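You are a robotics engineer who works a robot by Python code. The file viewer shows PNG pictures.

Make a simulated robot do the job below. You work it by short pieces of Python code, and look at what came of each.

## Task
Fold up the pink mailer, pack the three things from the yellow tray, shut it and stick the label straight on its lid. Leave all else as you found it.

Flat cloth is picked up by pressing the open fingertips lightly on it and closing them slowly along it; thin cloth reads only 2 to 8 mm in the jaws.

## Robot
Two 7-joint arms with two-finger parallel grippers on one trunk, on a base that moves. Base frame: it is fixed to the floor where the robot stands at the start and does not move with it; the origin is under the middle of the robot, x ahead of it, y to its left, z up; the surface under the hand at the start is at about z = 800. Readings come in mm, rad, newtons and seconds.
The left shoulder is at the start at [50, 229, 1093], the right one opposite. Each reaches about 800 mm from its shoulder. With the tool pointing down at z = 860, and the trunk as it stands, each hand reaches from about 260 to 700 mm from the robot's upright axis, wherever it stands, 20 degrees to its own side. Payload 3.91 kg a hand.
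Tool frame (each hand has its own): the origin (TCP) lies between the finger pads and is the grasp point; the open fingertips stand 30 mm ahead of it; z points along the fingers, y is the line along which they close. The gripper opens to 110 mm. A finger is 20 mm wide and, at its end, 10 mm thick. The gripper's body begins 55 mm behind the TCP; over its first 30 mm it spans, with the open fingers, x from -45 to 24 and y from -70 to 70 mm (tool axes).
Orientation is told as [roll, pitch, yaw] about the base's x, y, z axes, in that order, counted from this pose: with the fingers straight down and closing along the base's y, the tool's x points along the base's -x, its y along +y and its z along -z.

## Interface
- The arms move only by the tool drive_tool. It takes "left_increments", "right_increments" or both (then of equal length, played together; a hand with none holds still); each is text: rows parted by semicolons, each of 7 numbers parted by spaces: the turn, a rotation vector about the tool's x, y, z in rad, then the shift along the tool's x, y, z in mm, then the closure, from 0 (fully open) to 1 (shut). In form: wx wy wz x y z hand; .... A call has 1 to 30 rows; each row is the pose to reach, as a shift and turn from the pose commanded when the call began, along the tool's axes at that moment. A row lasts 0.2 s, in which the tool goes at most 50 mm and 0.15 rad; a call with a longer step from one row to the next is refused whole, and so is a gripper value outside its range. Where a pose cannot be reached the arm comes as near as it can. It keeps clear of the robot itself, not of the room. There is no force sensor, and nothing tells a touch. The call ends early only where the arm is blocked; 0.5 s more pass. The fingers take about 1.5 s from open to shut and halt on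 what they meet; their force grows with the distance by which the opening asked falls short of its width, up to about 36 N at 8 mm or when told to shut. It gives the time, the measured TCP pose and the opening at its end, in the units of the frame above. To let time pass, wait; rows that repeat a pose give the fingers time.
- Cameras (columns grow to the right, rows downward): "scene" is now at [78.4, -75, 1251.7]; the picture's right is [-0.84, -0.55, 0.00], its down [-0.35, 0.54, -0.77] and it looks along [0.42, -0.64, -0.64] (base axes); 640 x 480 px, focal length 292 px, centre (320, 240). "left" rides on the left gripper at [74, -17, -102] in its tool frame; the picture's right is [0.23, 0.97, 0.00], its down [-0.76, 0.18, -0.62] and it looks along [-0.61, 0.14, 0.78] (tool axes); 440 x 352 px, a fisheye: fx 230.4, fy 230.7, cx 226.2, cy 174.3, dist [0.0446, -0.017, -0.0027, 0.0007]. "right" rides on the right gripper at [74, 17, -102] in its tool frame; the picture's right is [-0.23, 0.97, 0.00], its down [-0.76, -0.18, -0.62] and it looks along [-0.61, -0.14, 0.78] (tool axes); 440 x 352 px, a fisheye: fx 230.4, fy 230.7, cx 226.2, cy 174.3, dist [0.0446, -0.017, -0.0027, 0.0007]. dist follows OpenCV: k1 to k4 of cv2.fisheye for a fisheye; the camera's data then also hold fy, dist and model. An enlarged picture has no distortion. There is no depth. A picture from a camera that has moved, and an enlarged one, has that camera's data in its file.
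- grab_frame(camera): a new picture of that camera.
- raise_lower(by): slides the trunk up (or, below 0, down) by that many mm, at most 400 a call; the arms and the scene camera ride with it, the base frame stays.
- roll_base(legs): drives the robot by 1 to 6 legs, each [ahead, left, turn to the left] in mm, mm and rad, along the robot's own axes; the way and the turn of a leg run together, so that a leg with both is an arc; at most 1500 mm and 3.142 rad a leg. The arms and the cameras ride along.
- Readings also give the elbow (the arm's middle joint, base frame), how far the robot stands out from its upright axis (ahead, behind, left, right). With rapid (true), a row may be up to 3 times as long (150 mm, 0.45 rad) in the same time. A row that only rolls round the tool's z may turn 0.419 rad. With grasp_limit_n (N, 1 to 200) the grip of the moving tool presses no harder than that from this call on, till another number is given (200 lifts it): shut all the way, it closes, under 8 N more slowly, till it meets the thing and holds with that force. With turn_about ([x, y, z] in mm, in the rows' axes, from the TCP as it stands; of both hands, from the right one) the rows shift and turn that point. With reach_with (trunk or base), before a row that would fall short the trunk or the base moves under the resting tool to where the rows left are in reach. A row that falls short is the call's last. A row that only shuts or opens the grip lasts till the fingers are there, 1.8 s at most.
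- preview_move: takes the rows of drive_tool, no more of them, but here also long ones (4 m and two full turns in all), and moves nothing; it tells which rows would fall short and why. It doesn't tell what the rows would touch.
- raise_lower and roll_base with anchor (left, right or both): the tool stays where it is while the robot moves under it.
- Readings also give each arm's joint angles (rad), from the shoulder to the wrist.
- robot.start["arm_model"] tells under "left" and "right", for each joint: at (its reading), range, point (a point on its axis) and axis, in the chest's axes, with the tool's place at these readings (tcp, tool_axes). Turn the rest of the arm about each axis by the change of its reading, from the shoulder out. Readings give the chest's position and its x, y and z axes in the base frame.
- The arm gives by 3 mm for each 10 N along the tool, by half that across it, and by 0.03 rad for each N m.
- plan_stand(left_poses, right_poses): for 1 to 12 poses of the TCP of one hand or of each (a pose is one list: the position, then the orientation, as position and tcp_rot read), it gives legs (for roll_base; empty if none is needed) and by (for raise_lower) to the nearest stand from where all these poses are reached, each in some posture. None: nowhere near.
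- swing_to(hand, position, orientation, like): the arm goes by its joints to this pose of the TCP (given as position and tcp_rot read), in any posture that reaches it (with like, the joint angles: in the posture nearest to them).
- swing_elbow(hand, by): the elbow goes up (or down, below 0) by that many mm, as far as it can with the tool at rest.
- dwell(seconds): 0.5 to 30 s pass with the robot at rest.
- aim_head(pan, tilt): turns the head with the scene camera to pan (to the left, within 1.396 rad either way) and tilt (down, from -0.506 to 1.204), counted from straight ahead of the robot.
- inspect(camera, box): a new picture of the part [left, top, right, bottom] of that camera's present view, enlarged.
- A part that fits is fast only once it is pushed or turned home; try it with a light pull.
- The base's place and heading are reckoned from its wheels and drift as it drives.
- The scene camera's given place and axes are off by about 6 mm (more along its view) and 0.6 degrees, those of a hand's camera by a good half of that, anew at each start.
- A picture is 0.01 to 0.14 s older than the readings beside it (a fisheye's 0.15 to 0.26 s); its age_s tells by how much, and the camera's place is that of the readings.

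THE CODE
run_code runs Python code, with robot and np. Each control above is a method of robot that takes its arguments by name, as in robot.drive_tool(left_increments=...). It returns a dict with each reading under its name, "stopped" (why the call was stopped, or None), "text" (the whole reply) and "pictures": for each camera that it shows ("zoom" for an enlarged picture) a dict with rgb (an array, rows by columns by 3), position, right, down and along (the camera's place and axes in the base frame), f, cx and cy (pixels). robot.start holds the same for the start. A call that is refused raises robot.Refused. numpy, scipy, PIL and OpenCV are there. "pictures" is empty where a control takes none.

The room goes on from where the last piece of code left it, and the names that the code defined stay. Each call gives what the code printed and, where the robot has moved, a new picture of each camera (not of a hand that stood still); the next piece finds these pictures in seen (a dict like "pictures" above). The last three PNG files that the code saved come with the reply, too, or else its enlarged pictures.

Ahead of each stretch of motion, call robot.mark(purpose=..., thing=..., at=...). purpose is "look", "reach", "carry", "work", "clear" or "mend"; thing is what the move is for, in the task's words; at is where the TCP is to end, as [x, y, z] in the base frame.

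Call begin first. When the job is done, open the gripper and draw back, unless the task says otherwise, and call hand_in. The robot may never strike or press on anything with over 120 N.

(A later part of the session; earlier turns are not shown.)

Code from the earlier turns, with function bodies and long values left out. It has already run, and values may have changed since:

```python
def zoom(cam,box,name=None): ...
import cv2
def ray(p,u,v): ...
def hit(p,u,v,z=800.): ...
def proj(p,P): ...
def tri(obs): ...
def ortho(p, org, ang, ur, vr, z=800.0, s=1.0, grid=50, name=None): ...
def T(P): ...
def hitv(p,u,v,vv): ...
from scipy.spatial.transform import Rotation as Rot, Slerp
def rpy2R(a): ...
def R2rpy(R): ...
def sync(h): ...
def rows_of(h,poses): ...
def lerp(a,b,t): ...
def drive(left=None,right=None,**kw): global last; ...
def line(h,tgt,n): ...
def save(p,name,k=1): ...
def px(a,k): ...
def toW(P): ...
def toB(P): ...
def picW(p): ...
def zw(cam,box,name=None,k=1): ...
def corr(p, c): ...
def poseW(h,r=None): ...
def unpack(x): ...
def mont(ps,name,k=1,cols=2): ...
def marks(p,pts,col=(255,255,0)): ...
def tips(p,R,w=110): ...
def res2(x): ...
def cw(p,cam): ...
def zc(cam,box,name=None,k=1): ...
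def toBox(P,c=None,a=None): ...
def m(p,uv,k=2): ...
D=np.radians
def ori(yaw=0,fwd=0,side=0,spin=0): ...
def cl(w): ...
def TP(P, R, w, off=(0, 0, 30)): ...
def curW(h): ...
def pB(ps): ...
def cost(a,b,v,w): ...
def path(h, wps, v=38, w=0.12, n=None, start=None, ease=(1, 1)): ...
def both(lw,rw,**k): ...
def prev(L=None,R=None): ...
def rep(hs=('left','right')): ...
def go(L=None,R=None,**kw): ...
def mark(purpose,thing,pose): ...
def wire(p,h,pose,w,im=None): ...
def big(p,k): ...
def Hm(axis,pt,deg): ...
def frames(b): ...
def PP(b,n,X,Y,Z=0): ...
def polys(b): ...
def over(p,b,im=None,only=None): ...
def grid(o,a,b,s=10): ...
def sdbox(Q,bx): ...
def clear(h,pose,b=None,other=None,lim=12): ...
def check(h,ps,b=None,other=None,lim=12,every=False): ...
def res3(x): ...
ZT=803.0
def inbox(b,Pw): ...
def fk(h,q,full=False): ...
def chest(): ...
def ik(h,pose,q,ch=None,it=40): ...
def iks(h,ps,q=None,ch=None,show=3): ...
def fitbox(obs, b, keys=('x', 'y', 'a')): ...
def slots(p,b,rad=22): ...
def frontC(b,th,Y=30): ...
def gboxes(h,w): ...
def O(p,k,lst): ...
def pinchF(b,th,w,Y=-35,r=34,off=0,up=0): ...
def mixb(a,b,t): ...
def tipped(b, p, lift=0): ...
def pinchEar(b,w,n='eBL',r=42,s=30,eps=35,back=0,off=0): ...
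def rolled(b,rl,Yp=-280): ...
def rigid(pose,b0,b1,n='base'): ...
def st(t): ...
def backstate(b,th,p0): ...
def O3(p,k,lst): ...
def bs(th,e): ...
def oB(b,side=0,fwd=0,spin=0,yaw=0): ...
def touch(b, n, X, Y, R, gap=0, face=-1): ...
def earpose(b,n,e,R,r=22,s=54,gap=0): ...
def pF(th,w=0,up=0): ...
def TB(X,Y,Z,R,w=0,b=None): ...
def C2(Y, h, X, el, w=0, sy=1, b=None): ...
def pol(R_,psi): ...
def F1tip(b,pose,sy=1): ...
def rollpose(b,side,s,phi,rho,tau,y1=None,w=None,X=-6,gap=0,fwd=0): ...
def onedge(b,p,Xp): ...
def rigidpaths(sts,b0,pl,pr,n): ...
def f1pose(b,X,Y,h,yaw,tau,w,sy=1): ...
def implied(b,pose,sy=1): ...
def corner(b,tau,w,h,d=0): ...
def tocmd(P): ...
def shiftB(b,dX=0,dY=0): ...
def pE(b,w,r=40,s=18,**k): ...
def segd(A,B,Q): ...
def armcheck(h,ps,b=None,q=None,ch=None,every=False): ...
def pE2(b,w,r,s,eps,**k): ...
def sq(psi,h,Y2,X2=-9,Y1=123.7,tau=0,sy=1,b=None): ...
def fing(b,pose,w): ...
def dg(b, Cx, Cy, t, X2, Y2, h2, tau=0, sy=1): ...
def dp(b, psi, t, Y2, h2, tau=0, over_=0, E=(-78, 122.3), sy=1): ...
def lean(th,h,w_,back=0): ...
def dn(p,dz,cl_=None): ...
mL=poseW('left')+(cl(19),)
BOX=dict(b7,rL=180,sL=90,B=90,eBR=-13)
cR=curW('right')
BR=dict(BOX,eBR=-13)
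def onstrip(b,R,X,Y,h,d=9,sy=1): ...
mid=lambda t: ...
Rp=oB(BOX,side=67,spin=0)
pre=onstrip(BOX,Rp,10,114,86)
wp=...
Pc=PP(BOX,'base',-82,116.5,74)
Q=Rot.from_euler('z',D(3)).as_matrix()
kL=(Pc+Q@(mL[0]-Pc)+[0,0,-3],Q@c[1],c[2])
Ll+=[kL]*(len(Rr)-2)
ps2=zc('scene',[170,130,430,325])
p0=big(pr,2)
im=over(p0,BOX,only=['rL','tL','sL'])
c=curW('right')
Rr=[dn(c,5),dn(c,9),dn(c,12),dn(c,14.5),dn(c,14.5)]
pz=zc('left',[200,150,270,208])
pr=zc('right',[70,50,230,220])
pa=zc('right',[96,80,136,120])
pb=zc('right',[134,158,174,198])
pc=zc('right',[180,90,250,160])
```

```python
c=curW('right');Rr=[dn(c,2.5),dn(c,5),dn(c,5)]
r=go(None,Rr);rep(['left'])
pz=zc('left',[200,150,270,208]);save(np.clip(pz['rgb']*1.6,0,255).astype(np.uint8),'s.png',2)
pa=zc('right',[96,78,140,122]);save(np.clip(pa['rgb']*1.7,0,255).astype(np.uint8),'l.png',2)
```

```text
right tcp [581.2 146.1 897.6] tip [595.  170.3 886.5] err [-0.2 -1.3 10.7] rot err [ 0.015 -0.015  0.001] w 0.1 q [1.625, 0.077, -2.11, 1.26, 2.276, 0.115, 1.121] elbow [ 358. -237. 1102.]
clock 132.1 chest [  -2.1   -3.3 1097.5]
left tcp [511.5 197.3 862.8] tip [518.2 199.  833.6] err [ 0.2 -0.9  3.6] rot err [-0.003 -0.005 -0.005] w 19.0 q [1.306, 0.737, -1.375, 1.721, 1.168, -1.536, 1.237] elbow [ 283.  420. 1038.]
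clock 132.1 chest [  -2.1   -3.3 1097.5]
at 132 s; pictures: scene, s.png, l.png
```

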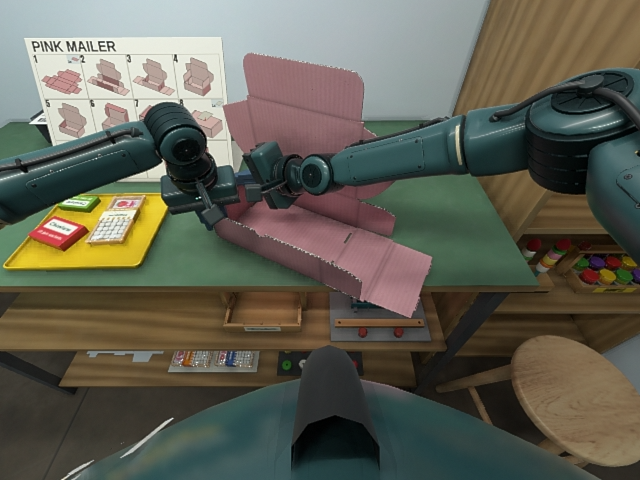

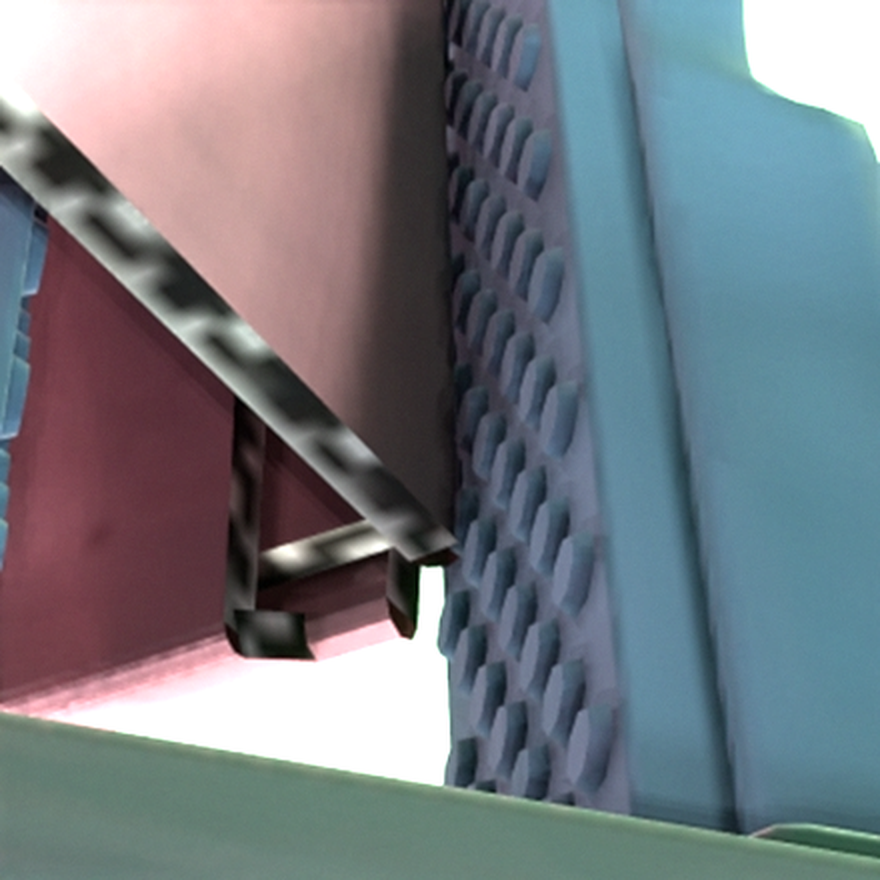

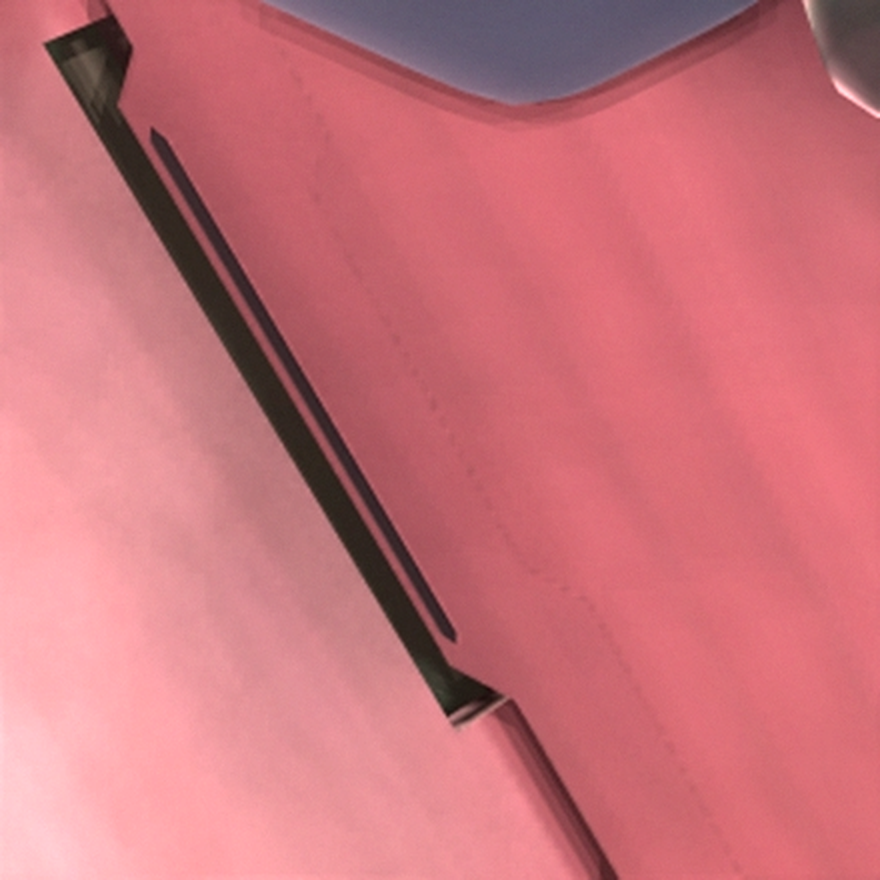

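```python
pb=zc('scene',[118,52,226,108]);save(pb,'l.png',2)
pc=zc('scene',[405,258,445,318]);save(pc,'r.png',2)
pd=zc('scene',[335,226,361,248]);save(pd,'s.png',2)
```

```text
at 132 s; pictures: l.png, r.png, s.png
```

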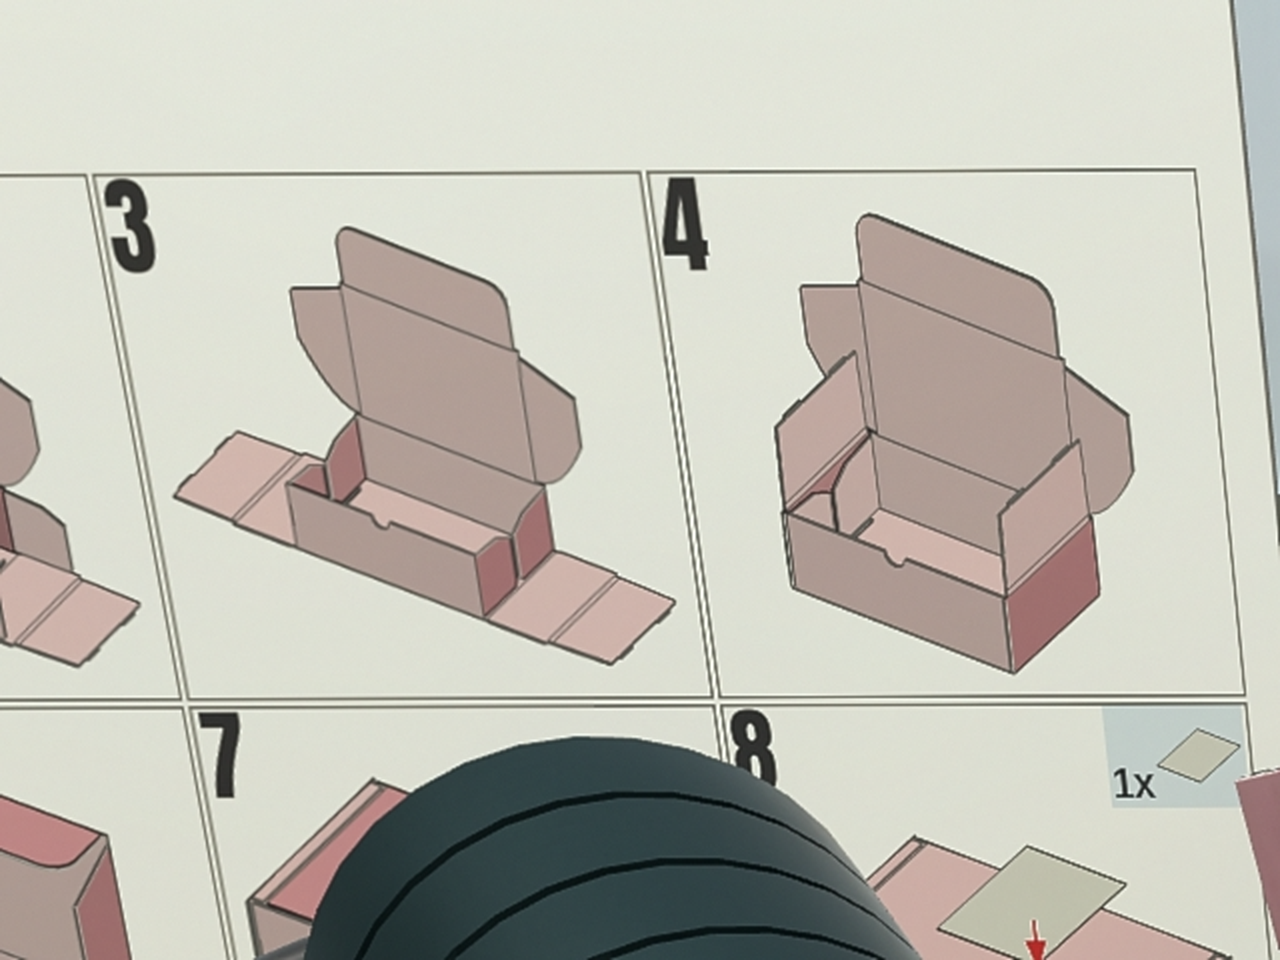

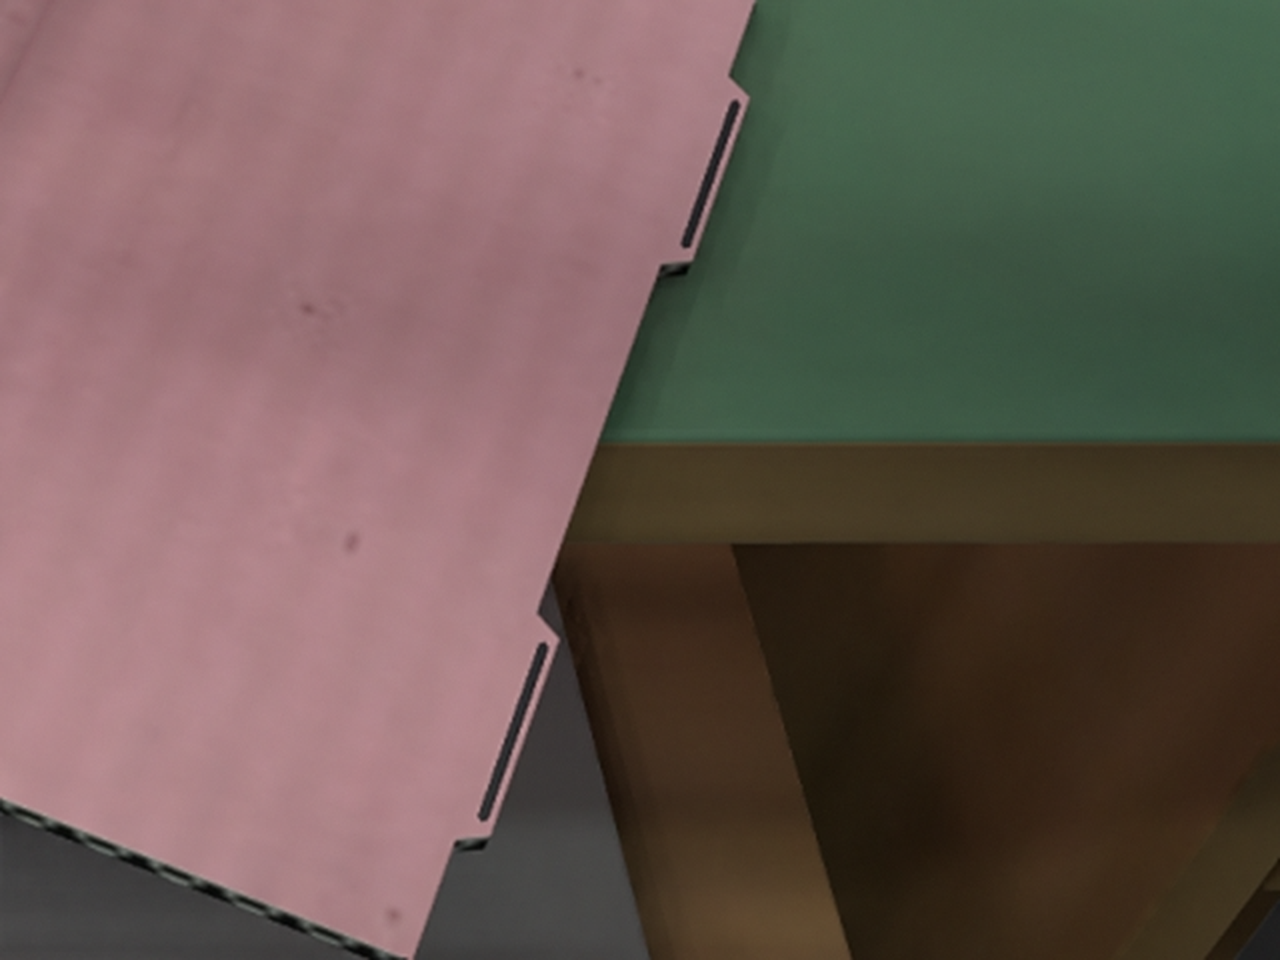

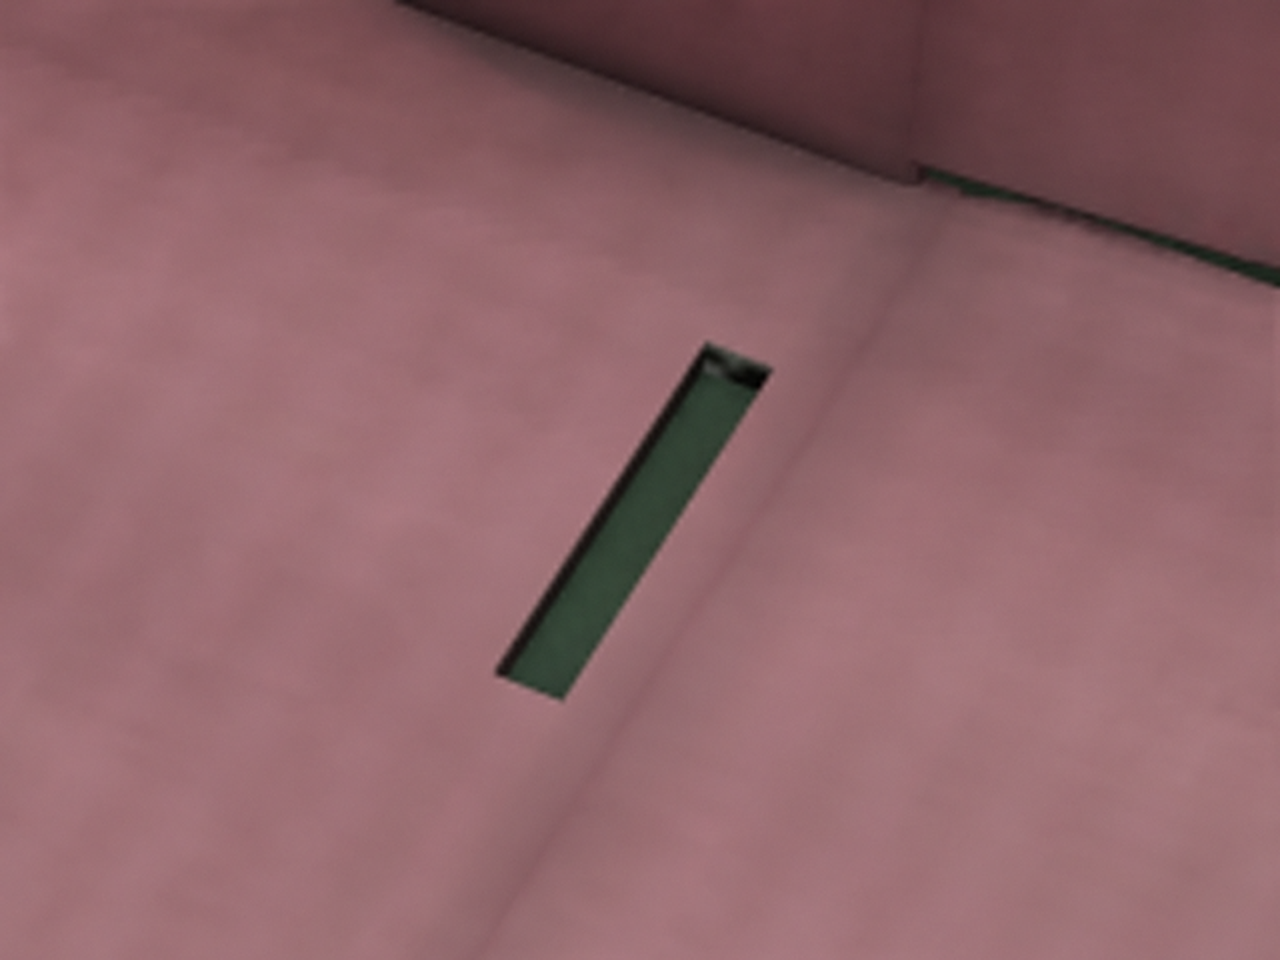

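```python
c=curW('left')
r=go([c,c,c],None,grasp_limit_n=6);rep(['right'])
pz=zc('left',[200,150,270,208]);save(np.clip(pz['rgb']*1.6,0,255).astype(np.uint8),'s.png',2)
pa=zc('right',[96,78,140,122]);save(np.clip(pa['rgb']*1.7,0,255).astype(np.uint8),'l.png',2)
```

```text
left tcp [511.5 197.4 862.7] tip [518.1 199.1 833.5] err [ 0.1 -0.9  3.5] rot err [-0.004 -0.006 -0.005] w 19.5 q [1.306, 0.738, -1.375, 1.723, 1.168, -1.534, 1.234] elbow [ 283.  419. 1035.]
clock 132.8 chest [  -2.1   -3.4 1097.5]
right tcp [581.3 146.1 897.6] tip [595.1 170.3 886.4] err [-0.1 -1.3 10.7] rot err [ 0.011 -0.016 -0.   ] w 0.1 q [1.623, 0.077, -2.108, 1.26, 2.274, 0.115, 1.121] elbow [ 363. -236. 1103.]
clock 132.8 chest [  -2.1   -3.4 1097.5]
at 133 s; pictures: scene, s.png, l.png
```

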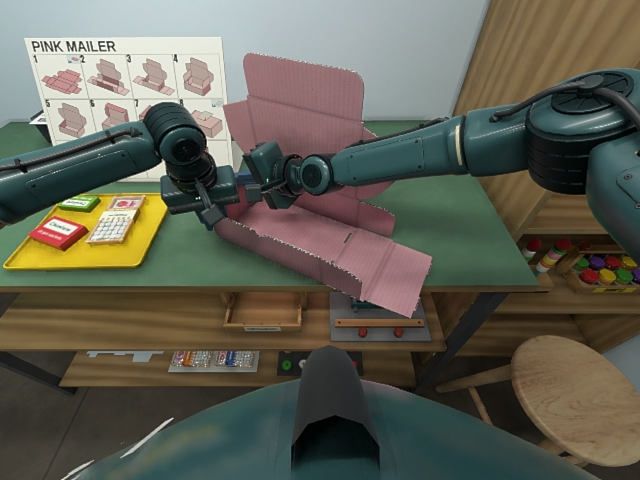

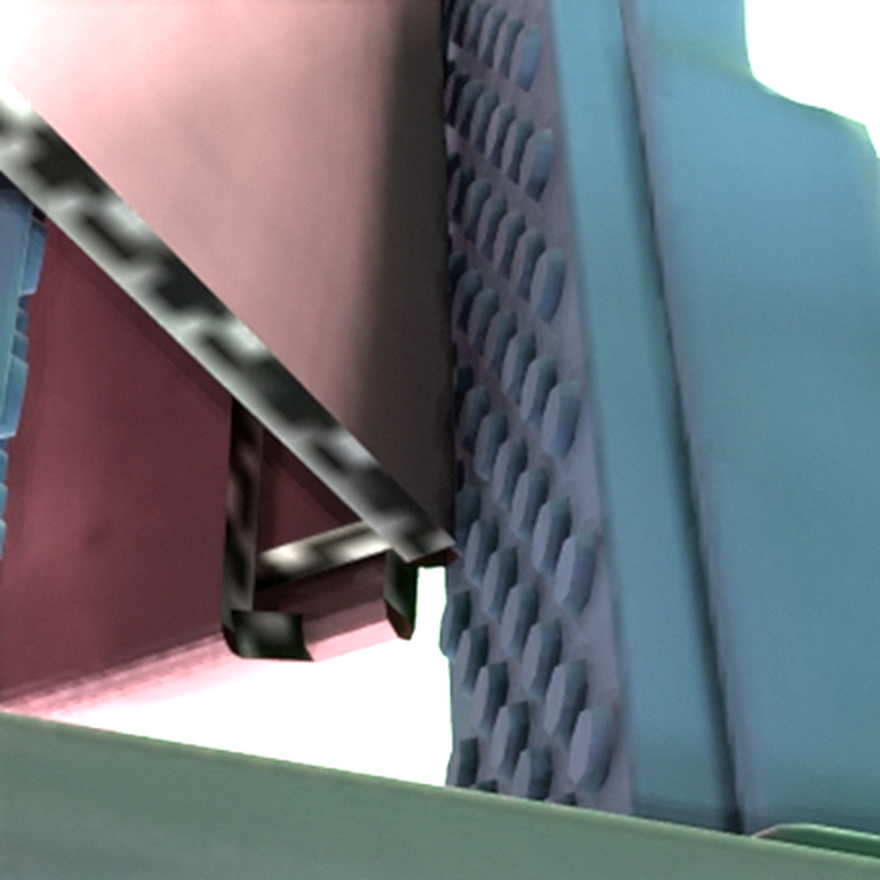

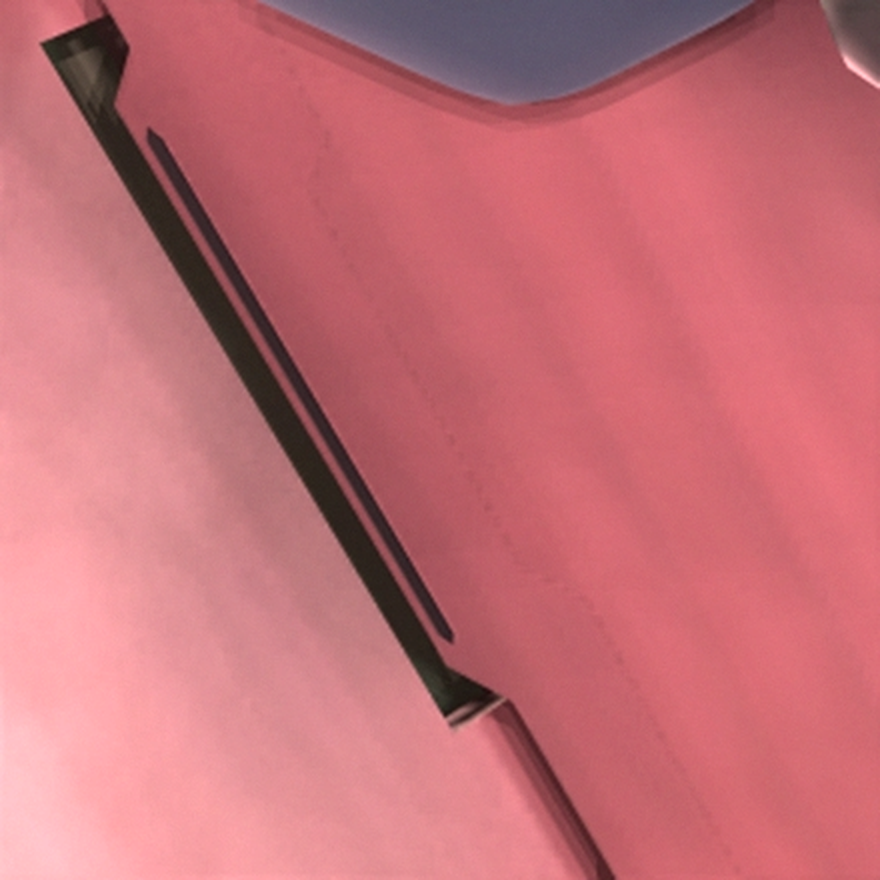

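```python
mL=poseW('left')+(cl(19),);mR=poseW('right');c=curW('right')
bb=dict(BOX,a=-28.2);
print('finger underside',[inbox(BOX,mR[0]+mR[1]@[0,-10,z]).round(1) for z in(30,21,12)])
Pc=c[0]+c[1]@[0,-10,21];ax=frames(BOX)['base'][:3,0]
def about(p,Pc,ax,deg,d=(0,0,0)):
    Q=Rot.from_rotvec(np.array(ax)*D(deg)).as_matrix();return (Pc+Q@(p[0]-Pc)+d,Q@p[1],p[2])
Rr=[about(c,Pc,ax,t,(0,0,dz)) for t,dz in((3,1.5),(8,2),(13,2),(17,2),(17,2))]
print((Rr[-1][1][:,2]).round(2))
chk=[(p[0]+[0,0,8],p[1],p[2]) for p in Rr]
check('right',chk,BOX,mL);iks('right',Rr);armcheck('right',chk,BOX);prev(None,Rr)
```

```text
finger underside [array([ 10.7, 121.5,  74.1]), array([ 10.6, 113.1,  77.5]), array([ 10.6, 104.8,  80.8])]
[ 0.49  0.87 -0.1 ]
right 5 rows; nearest: {'tip-/eBL': (9.0, 0), 'tip+/sL': (8.2, 0), 'tip-/sL': (-1.7, 0), 'tip+/tL': (8.2, 0), 'tip-/tL': (-1.7, 0), 'tip+/rL': (10.2, 0), 'tip-/rL': (0.2, 0), 'fin+/hand': (24.4, 0), 'rail/hand': (17.3, 0), 'body/hand': (25.2, 0), 'cam/hand': (11.2, 0)}
0 [ 1.56  0.09 -2.06  1.25  2.22  0.13  1.1 ] 0.0 0.0 elb [ 358. -243. 1084.] wr [493.  -9. 953.]
3 [ 1.18  0.18 -1.62  1.22  1.46  0.14  1.37] 0.0 0.0 elb [ 334. -268.  981.] wr [486. -21. 903.]
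4 [ 1.18  0.18 -1.62  1.22  1.46  0.14  1.37] 0.0 0.0 elb [ 334. -268.  981.] wr [486. -21. 903.]
right min margin (np.float64(0.49), 'j2', 0) worst err 0.0
right arm nearest {'box': (11, 1), 'table': (55, 3)}
preview 5 rows: every row is in reach
at 133 s; pictures: scene
```

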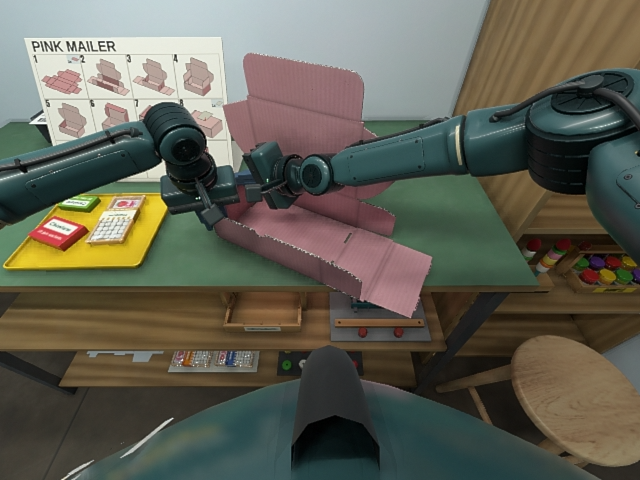

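```python
r=go(None,Rr);rep(['left'])
mR=poseW('right');print('finger underside',[inbox(BOX,mR[0]+mR[1]@[0,-10,z]).round(1) for z in(30,21,12)])
pz=zc('left',[200,150,270,208]);save(np.clip(pz['rgb']*1.6,0,255).astype(np.uint8),'s.png',2)
pa=zc('right',[70,50,250,230]);save(np.clip(pa['rgb']*1.7,0,255).astype(np.uint8),'l.png',2)
```

```text
right tcp [580.6 142.1 890.4] tip [595.4 168.1 887.8] err [ 1.3 -1.4  6.8] rot err [ 0.01  -0.016 -0.003] w 0.1 q [1.23, 0.187, -1.688, 1.23, 1.566, 0.192, 1.312] elbow [ 342. -268.  991.]
clock 134.0 chest [  -1.5   -2.4 1098.2]
left tcp [511.4 197.4 862.7] tip [518.  199.1 833.5] err [ 0.  -0.8  3.5] rot err [-0.005 -0.004 -0.005] w 19.5 q [1.302, 0.738, -1.375, 1.723, 1.166, -1.532, 1.237] elbow [ 284.  421. 1039.]
clock 134.0 chest [  -1.5   -2.4 1098.2]
finger underside [array([ 12. , 122.6,  74.8]), array([ 12. , 113.6,  75.6]), array([ 12. , 104.7,  76.4])]
at 134 s; pictures: scene, right, s.png, l.png
```

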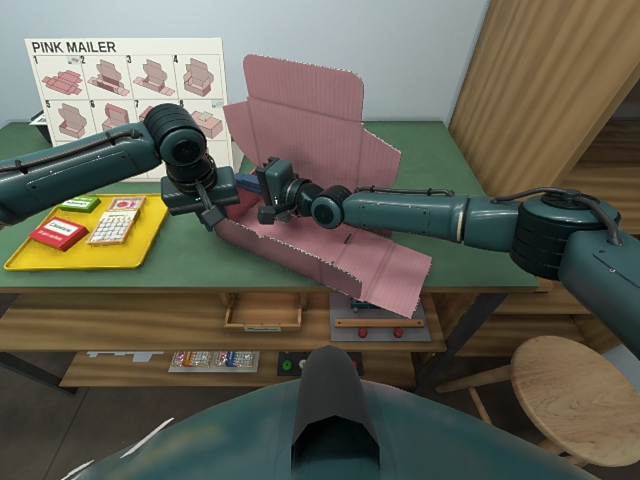

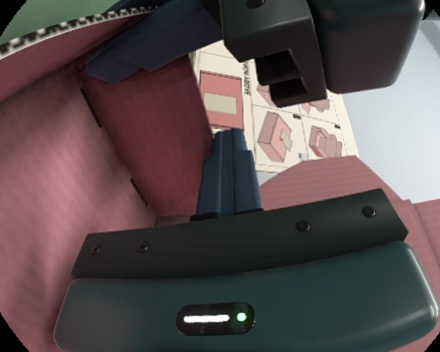

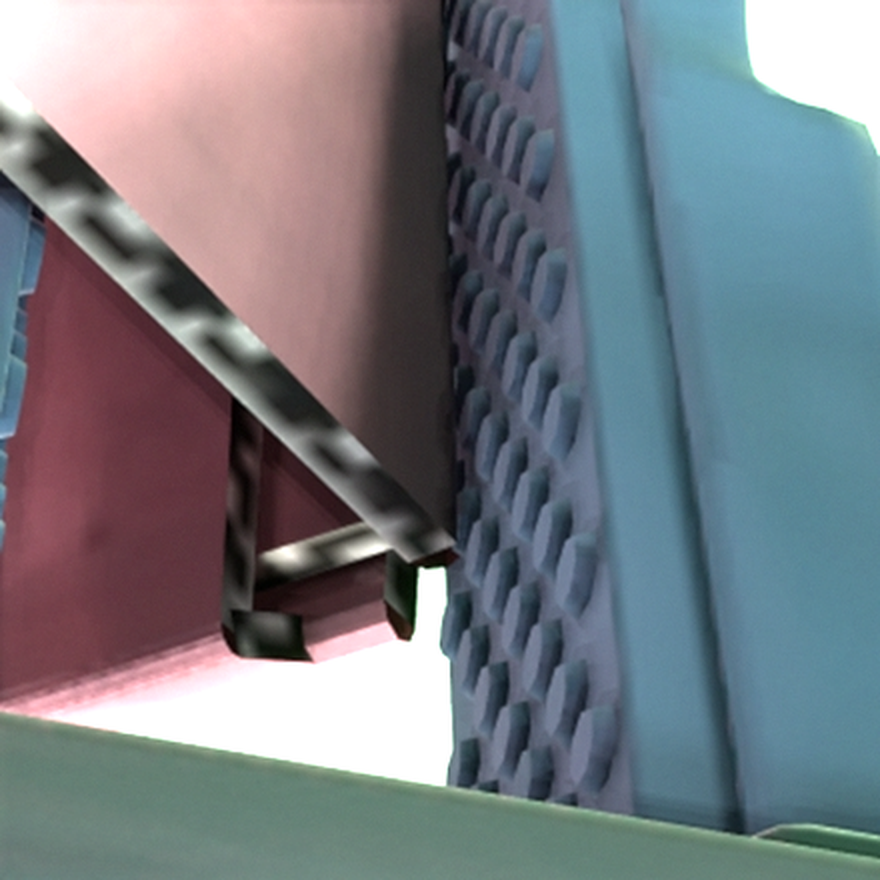

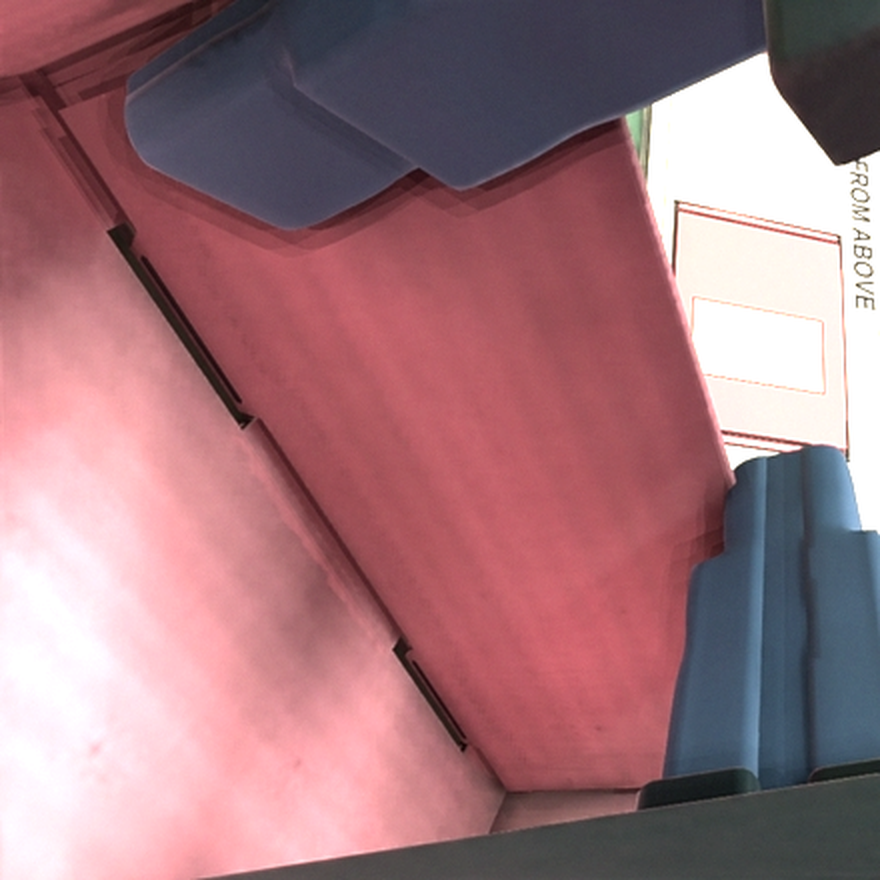

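```python
pa=zc('right',[72,82,112,132]);save(np.clip(pa['rgb']*1.8,0,255).astype(np.uint8),'l.png',2.5)
pb=zc('right',[120,172,158,212]);save(np.clip(pb['rgb']*1.8,0,255).astype(np.uint8),'r.png',2.5)
print(inbox(BOX,pa['position']),pa['f'],pb['f'])
```

```text
[-67.543  -9.631 108.969] 1507.7 1641.4
at 134 s; pictures: l.png, r.png
```

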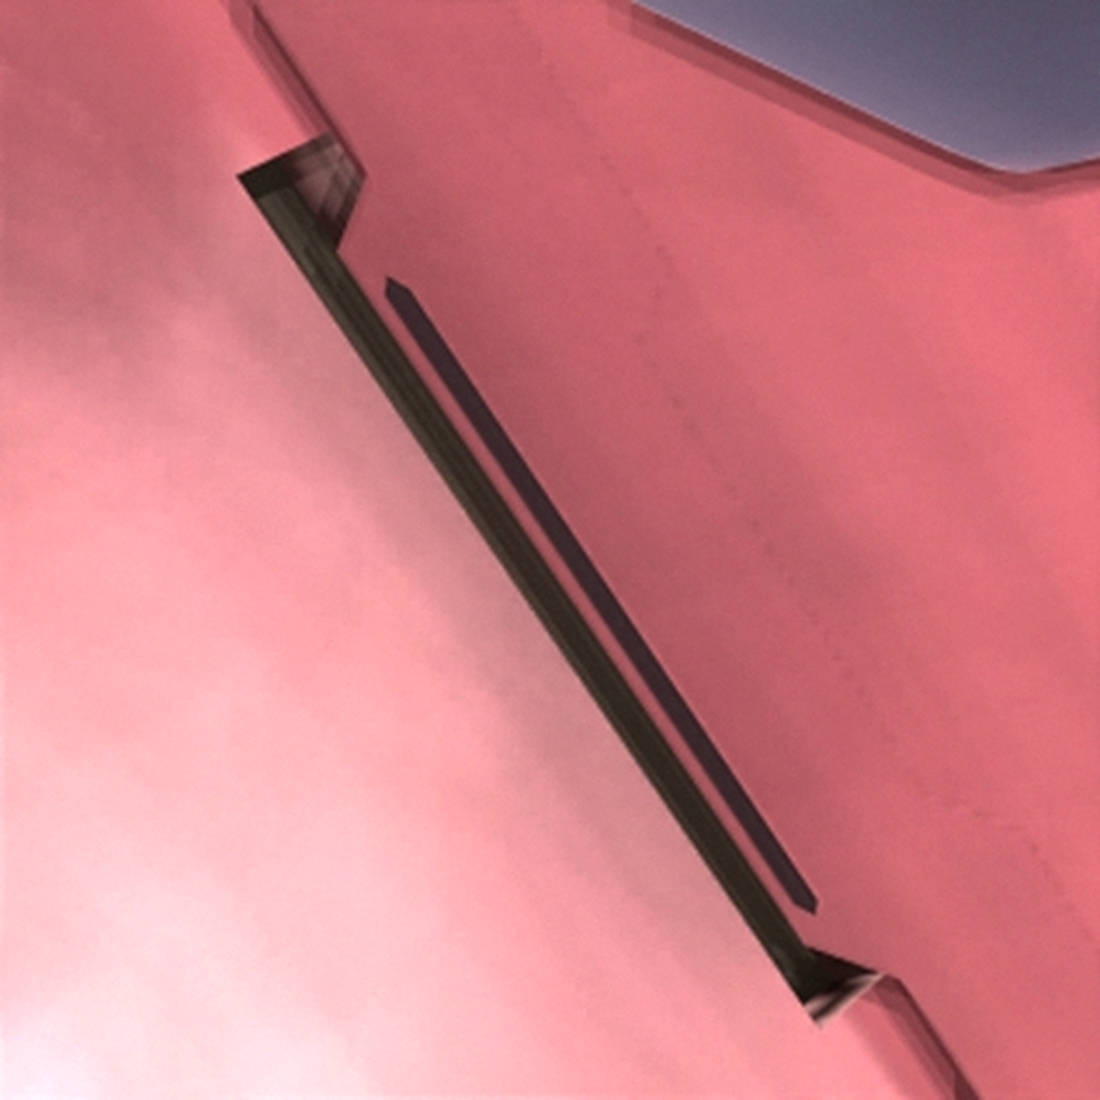

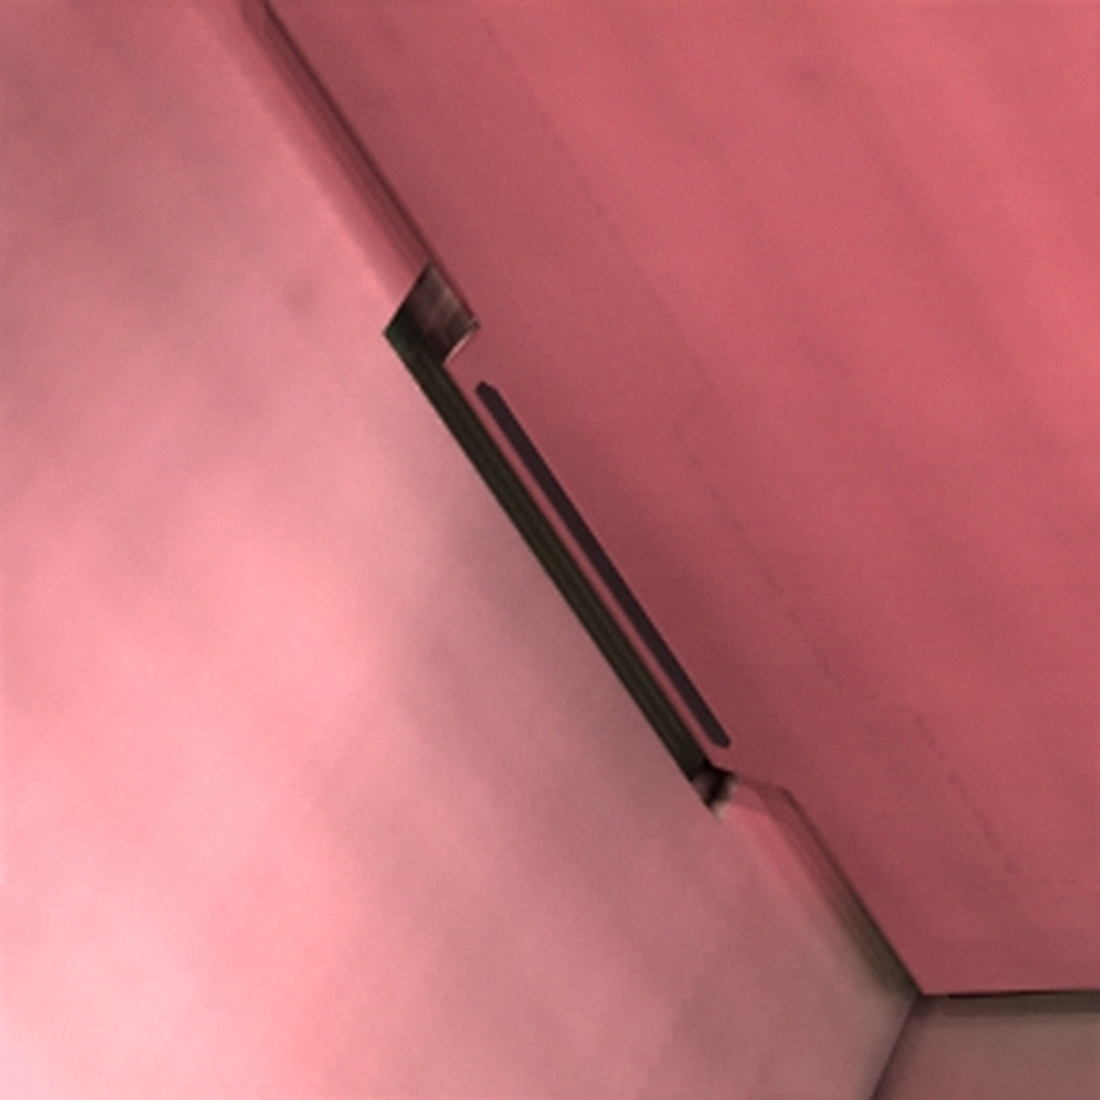

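```python
def H(p,uv,h=0): return inbox(BOX,hit(p,*px(uv,2.5),ZT+h))
for p,sl,tb_,rg,eg in((pa,[(237,176),(821,1028),(330,133)],[(338,250),(806,947)],[(388,277),(816,913)],[(366,175),(890,976)]),(pb,[(384,333),(720,820),(428,264)],[(443,365),(712,766)],[(479,383),(728,749)],[(480,327),(785,790)])):
    S=np.array([H(p,u) for u in sl]);print('slot',S[:,:2].round(2).tolist(),'centre X',S[:2,0].mean().round(2))
    d=(S[1]-S[0])/np.linalg.norm(S[1]-S[0]);n=np.array([-d[1],d[0],0]);c0=S[:2].mean(0)
    print(' slot len',np.linalg.norm(S[1]-S[0]).round(2),'width',((S[2]-c0)@n).round(2))
    for nm,uv in(('tab bottom',tb_),('ridge',rg),('edge',eg)):
        print(' ',nm,[(h_,[round(float(v),2) for v in (np.mean([(H(p,u,h_)-c0)@d for u in uv]),np.mean([(H(p,u,h_)-c0)@n for u in uv]))]) for h_ in(0,1,2,3)],'len',np.linalg.norm(H(p,uv[0],1)-H(p,uv[1],1)).round(2))
```

```text
slot [[-55.12, 110.07], [-23.99, 110.98], [-55.18, 114.71]] centre X -39.56
 slot len 31.14 width 4.65
  tab bottom [(0, [0.27, 1.82]), (1, [-0.03, 0.71]), (2, [-0.32, -0.4]), (3, [-0.61, -1.52])] len 25.45
  ridge [(0, [0.59, 3.16]), (1, [0.3, 2.03]), (2, [0.0, 0.91]), (3, [-0.29, -0.21])] len 23.5
  edge [(0, [0.93, 4.78]), (1, [0.63, 3.64]), (2, [0.33, 2.51]), (3, [0.03, 1.37])] len 29.64
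slot [[24.24, 112.18], [55.61, 113.19], [24.22, 116.63]] centre X 39.93
 slot len 31.39 width 4.44
  tab bottom [(0, [0.77, 1.67]), (1, [-0.26, 0.57]), (2, [-1.29, -0.54]), (3, [-2.32, -1.64])] len 25.54
  ridge [(0, [2.14, 3.01]), (1, [1.1, 1.89]), (2, [0.06, 0.78]), (3, [-0.99, -0.34])] len 23.85
  edge [(0, [3.83, 4.81]), (1, [2.77, 3.68]), (2, [1.71, 2.54]), (3, [0.65, 1.41])] len 30.16
at 134 s; pictures: none, as the robot has not moved
```

```python
c=curW('right');Rr=[dn(c,3),dn(c,6),dn(c,6)]
r=go(None,Rr);rep(['left'])
mR=poseW('right');print('finger underside',[inbox(BOX,mR[0]+mR[1]@[0,-10,z]).round(1) for z in(30,21,12)])
pz=zc('left',[200,150,270,208]);save(np.clip(pz['rgb']*1.6,0,255).astype(np.uint8),'s.png',2)
pa=zc('right',[70,50,250,230]);save(np.clip(pa['rgb']*1.7,0,255).astype(np.uint8),'l.png',2)
```

```text
right tcp [579.2 142.9 888.6] tip [594.  168.9 886.4] err [-0.1 -0.7 11. ] rot err [ 0.025 -0.019 -0.002] w 0.1 q [1.234, 0.183, -1.707, 1.218, 1.52, 0.22, 1.374] elbow [ 337. -264.  992.]
clock 134.6 chest [  -1.6   -3.6 1098.1]
left tcp [511.1 197.5 862.5] tip [517.7 199.2 833.3] err [-0.3 -0.7  3.3] rot err [-0.006 -0.004 -0.005] w 19.4 q [1.302, 0.738, -1.377, 1.723, 1.164, -1.529, 1.236] elbow [ 282.  424. 1037.]
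clock 134.6 chest [  -1.6   -3.6 1098.1]
finger underside [array([ 10.4, 122.7,  73.4]), array([ 10.4, 113.7,  74.1]), array([ 10.3, 104.8,  74.7])]
at 135 s; pictures: scene, s.png, l.png
```

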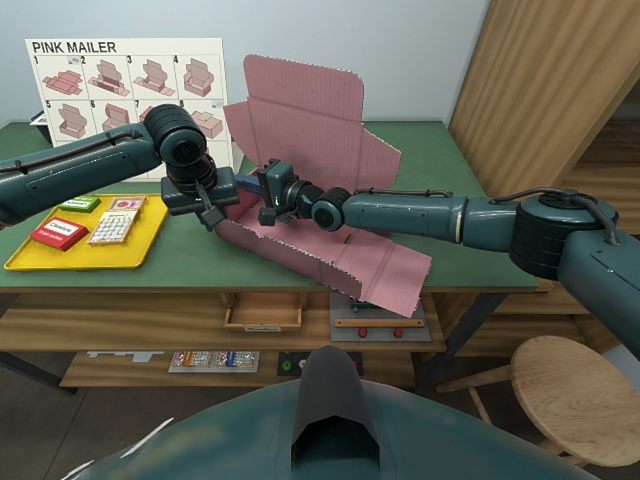

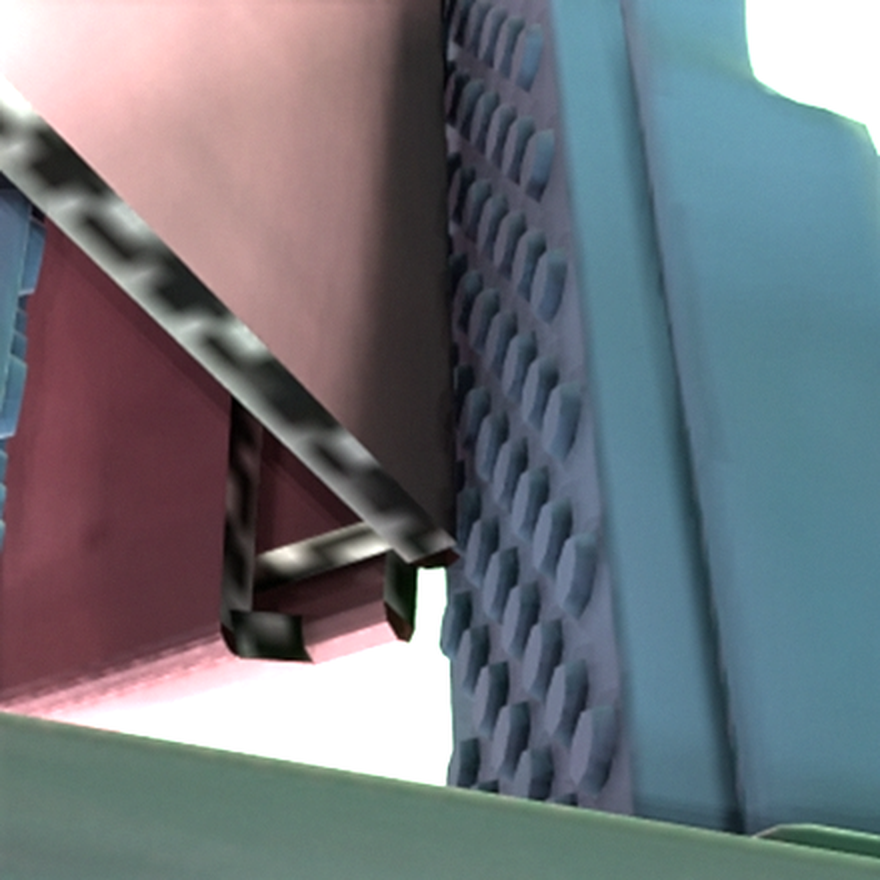

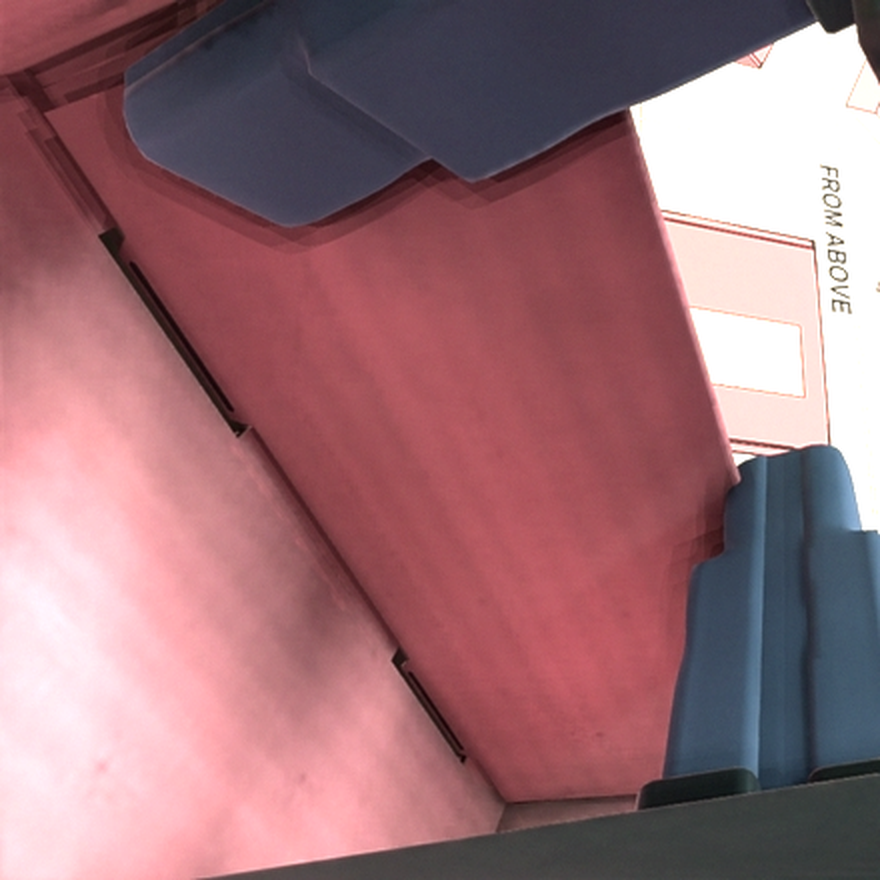

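```python
pt=zc('right',[196,112,250,166]);save(np.clip(pt['rgb']*1.8,0,255).astype(np.uint8),'r.png',2.5)
im=np.clip(big(pt,2.5)['rgb']*1.8,0,255).astype(np.uint8);p0=big(pt,2.5)
for x in (10,):
    V=np.array([mR[0]+mR[1]@[x,y,z] for y,z in((-10,6),(-10,30),(0,30),(0,6),(0,30),(10,30),(10,6))]);cv2.polylines(im,[proj(p0,V).astype(np.int32)],False,(255,255,0),1)
for Y,h_,col in((112.5,79,(0,255,0)),(112.5,76,(0,255,255)),(118,75,(255,0,0))):
    V=np.array([PP(BOX,'base',X,Y+0.03*X,h_) for X in(-40,-20,0,20)]);cv2.polylines(im,[proj(p0,V).astype(np.int32)],False,col,1)
save(im,'l.png')
```

```text
at 135 s; pictures: r.png, l.png
```

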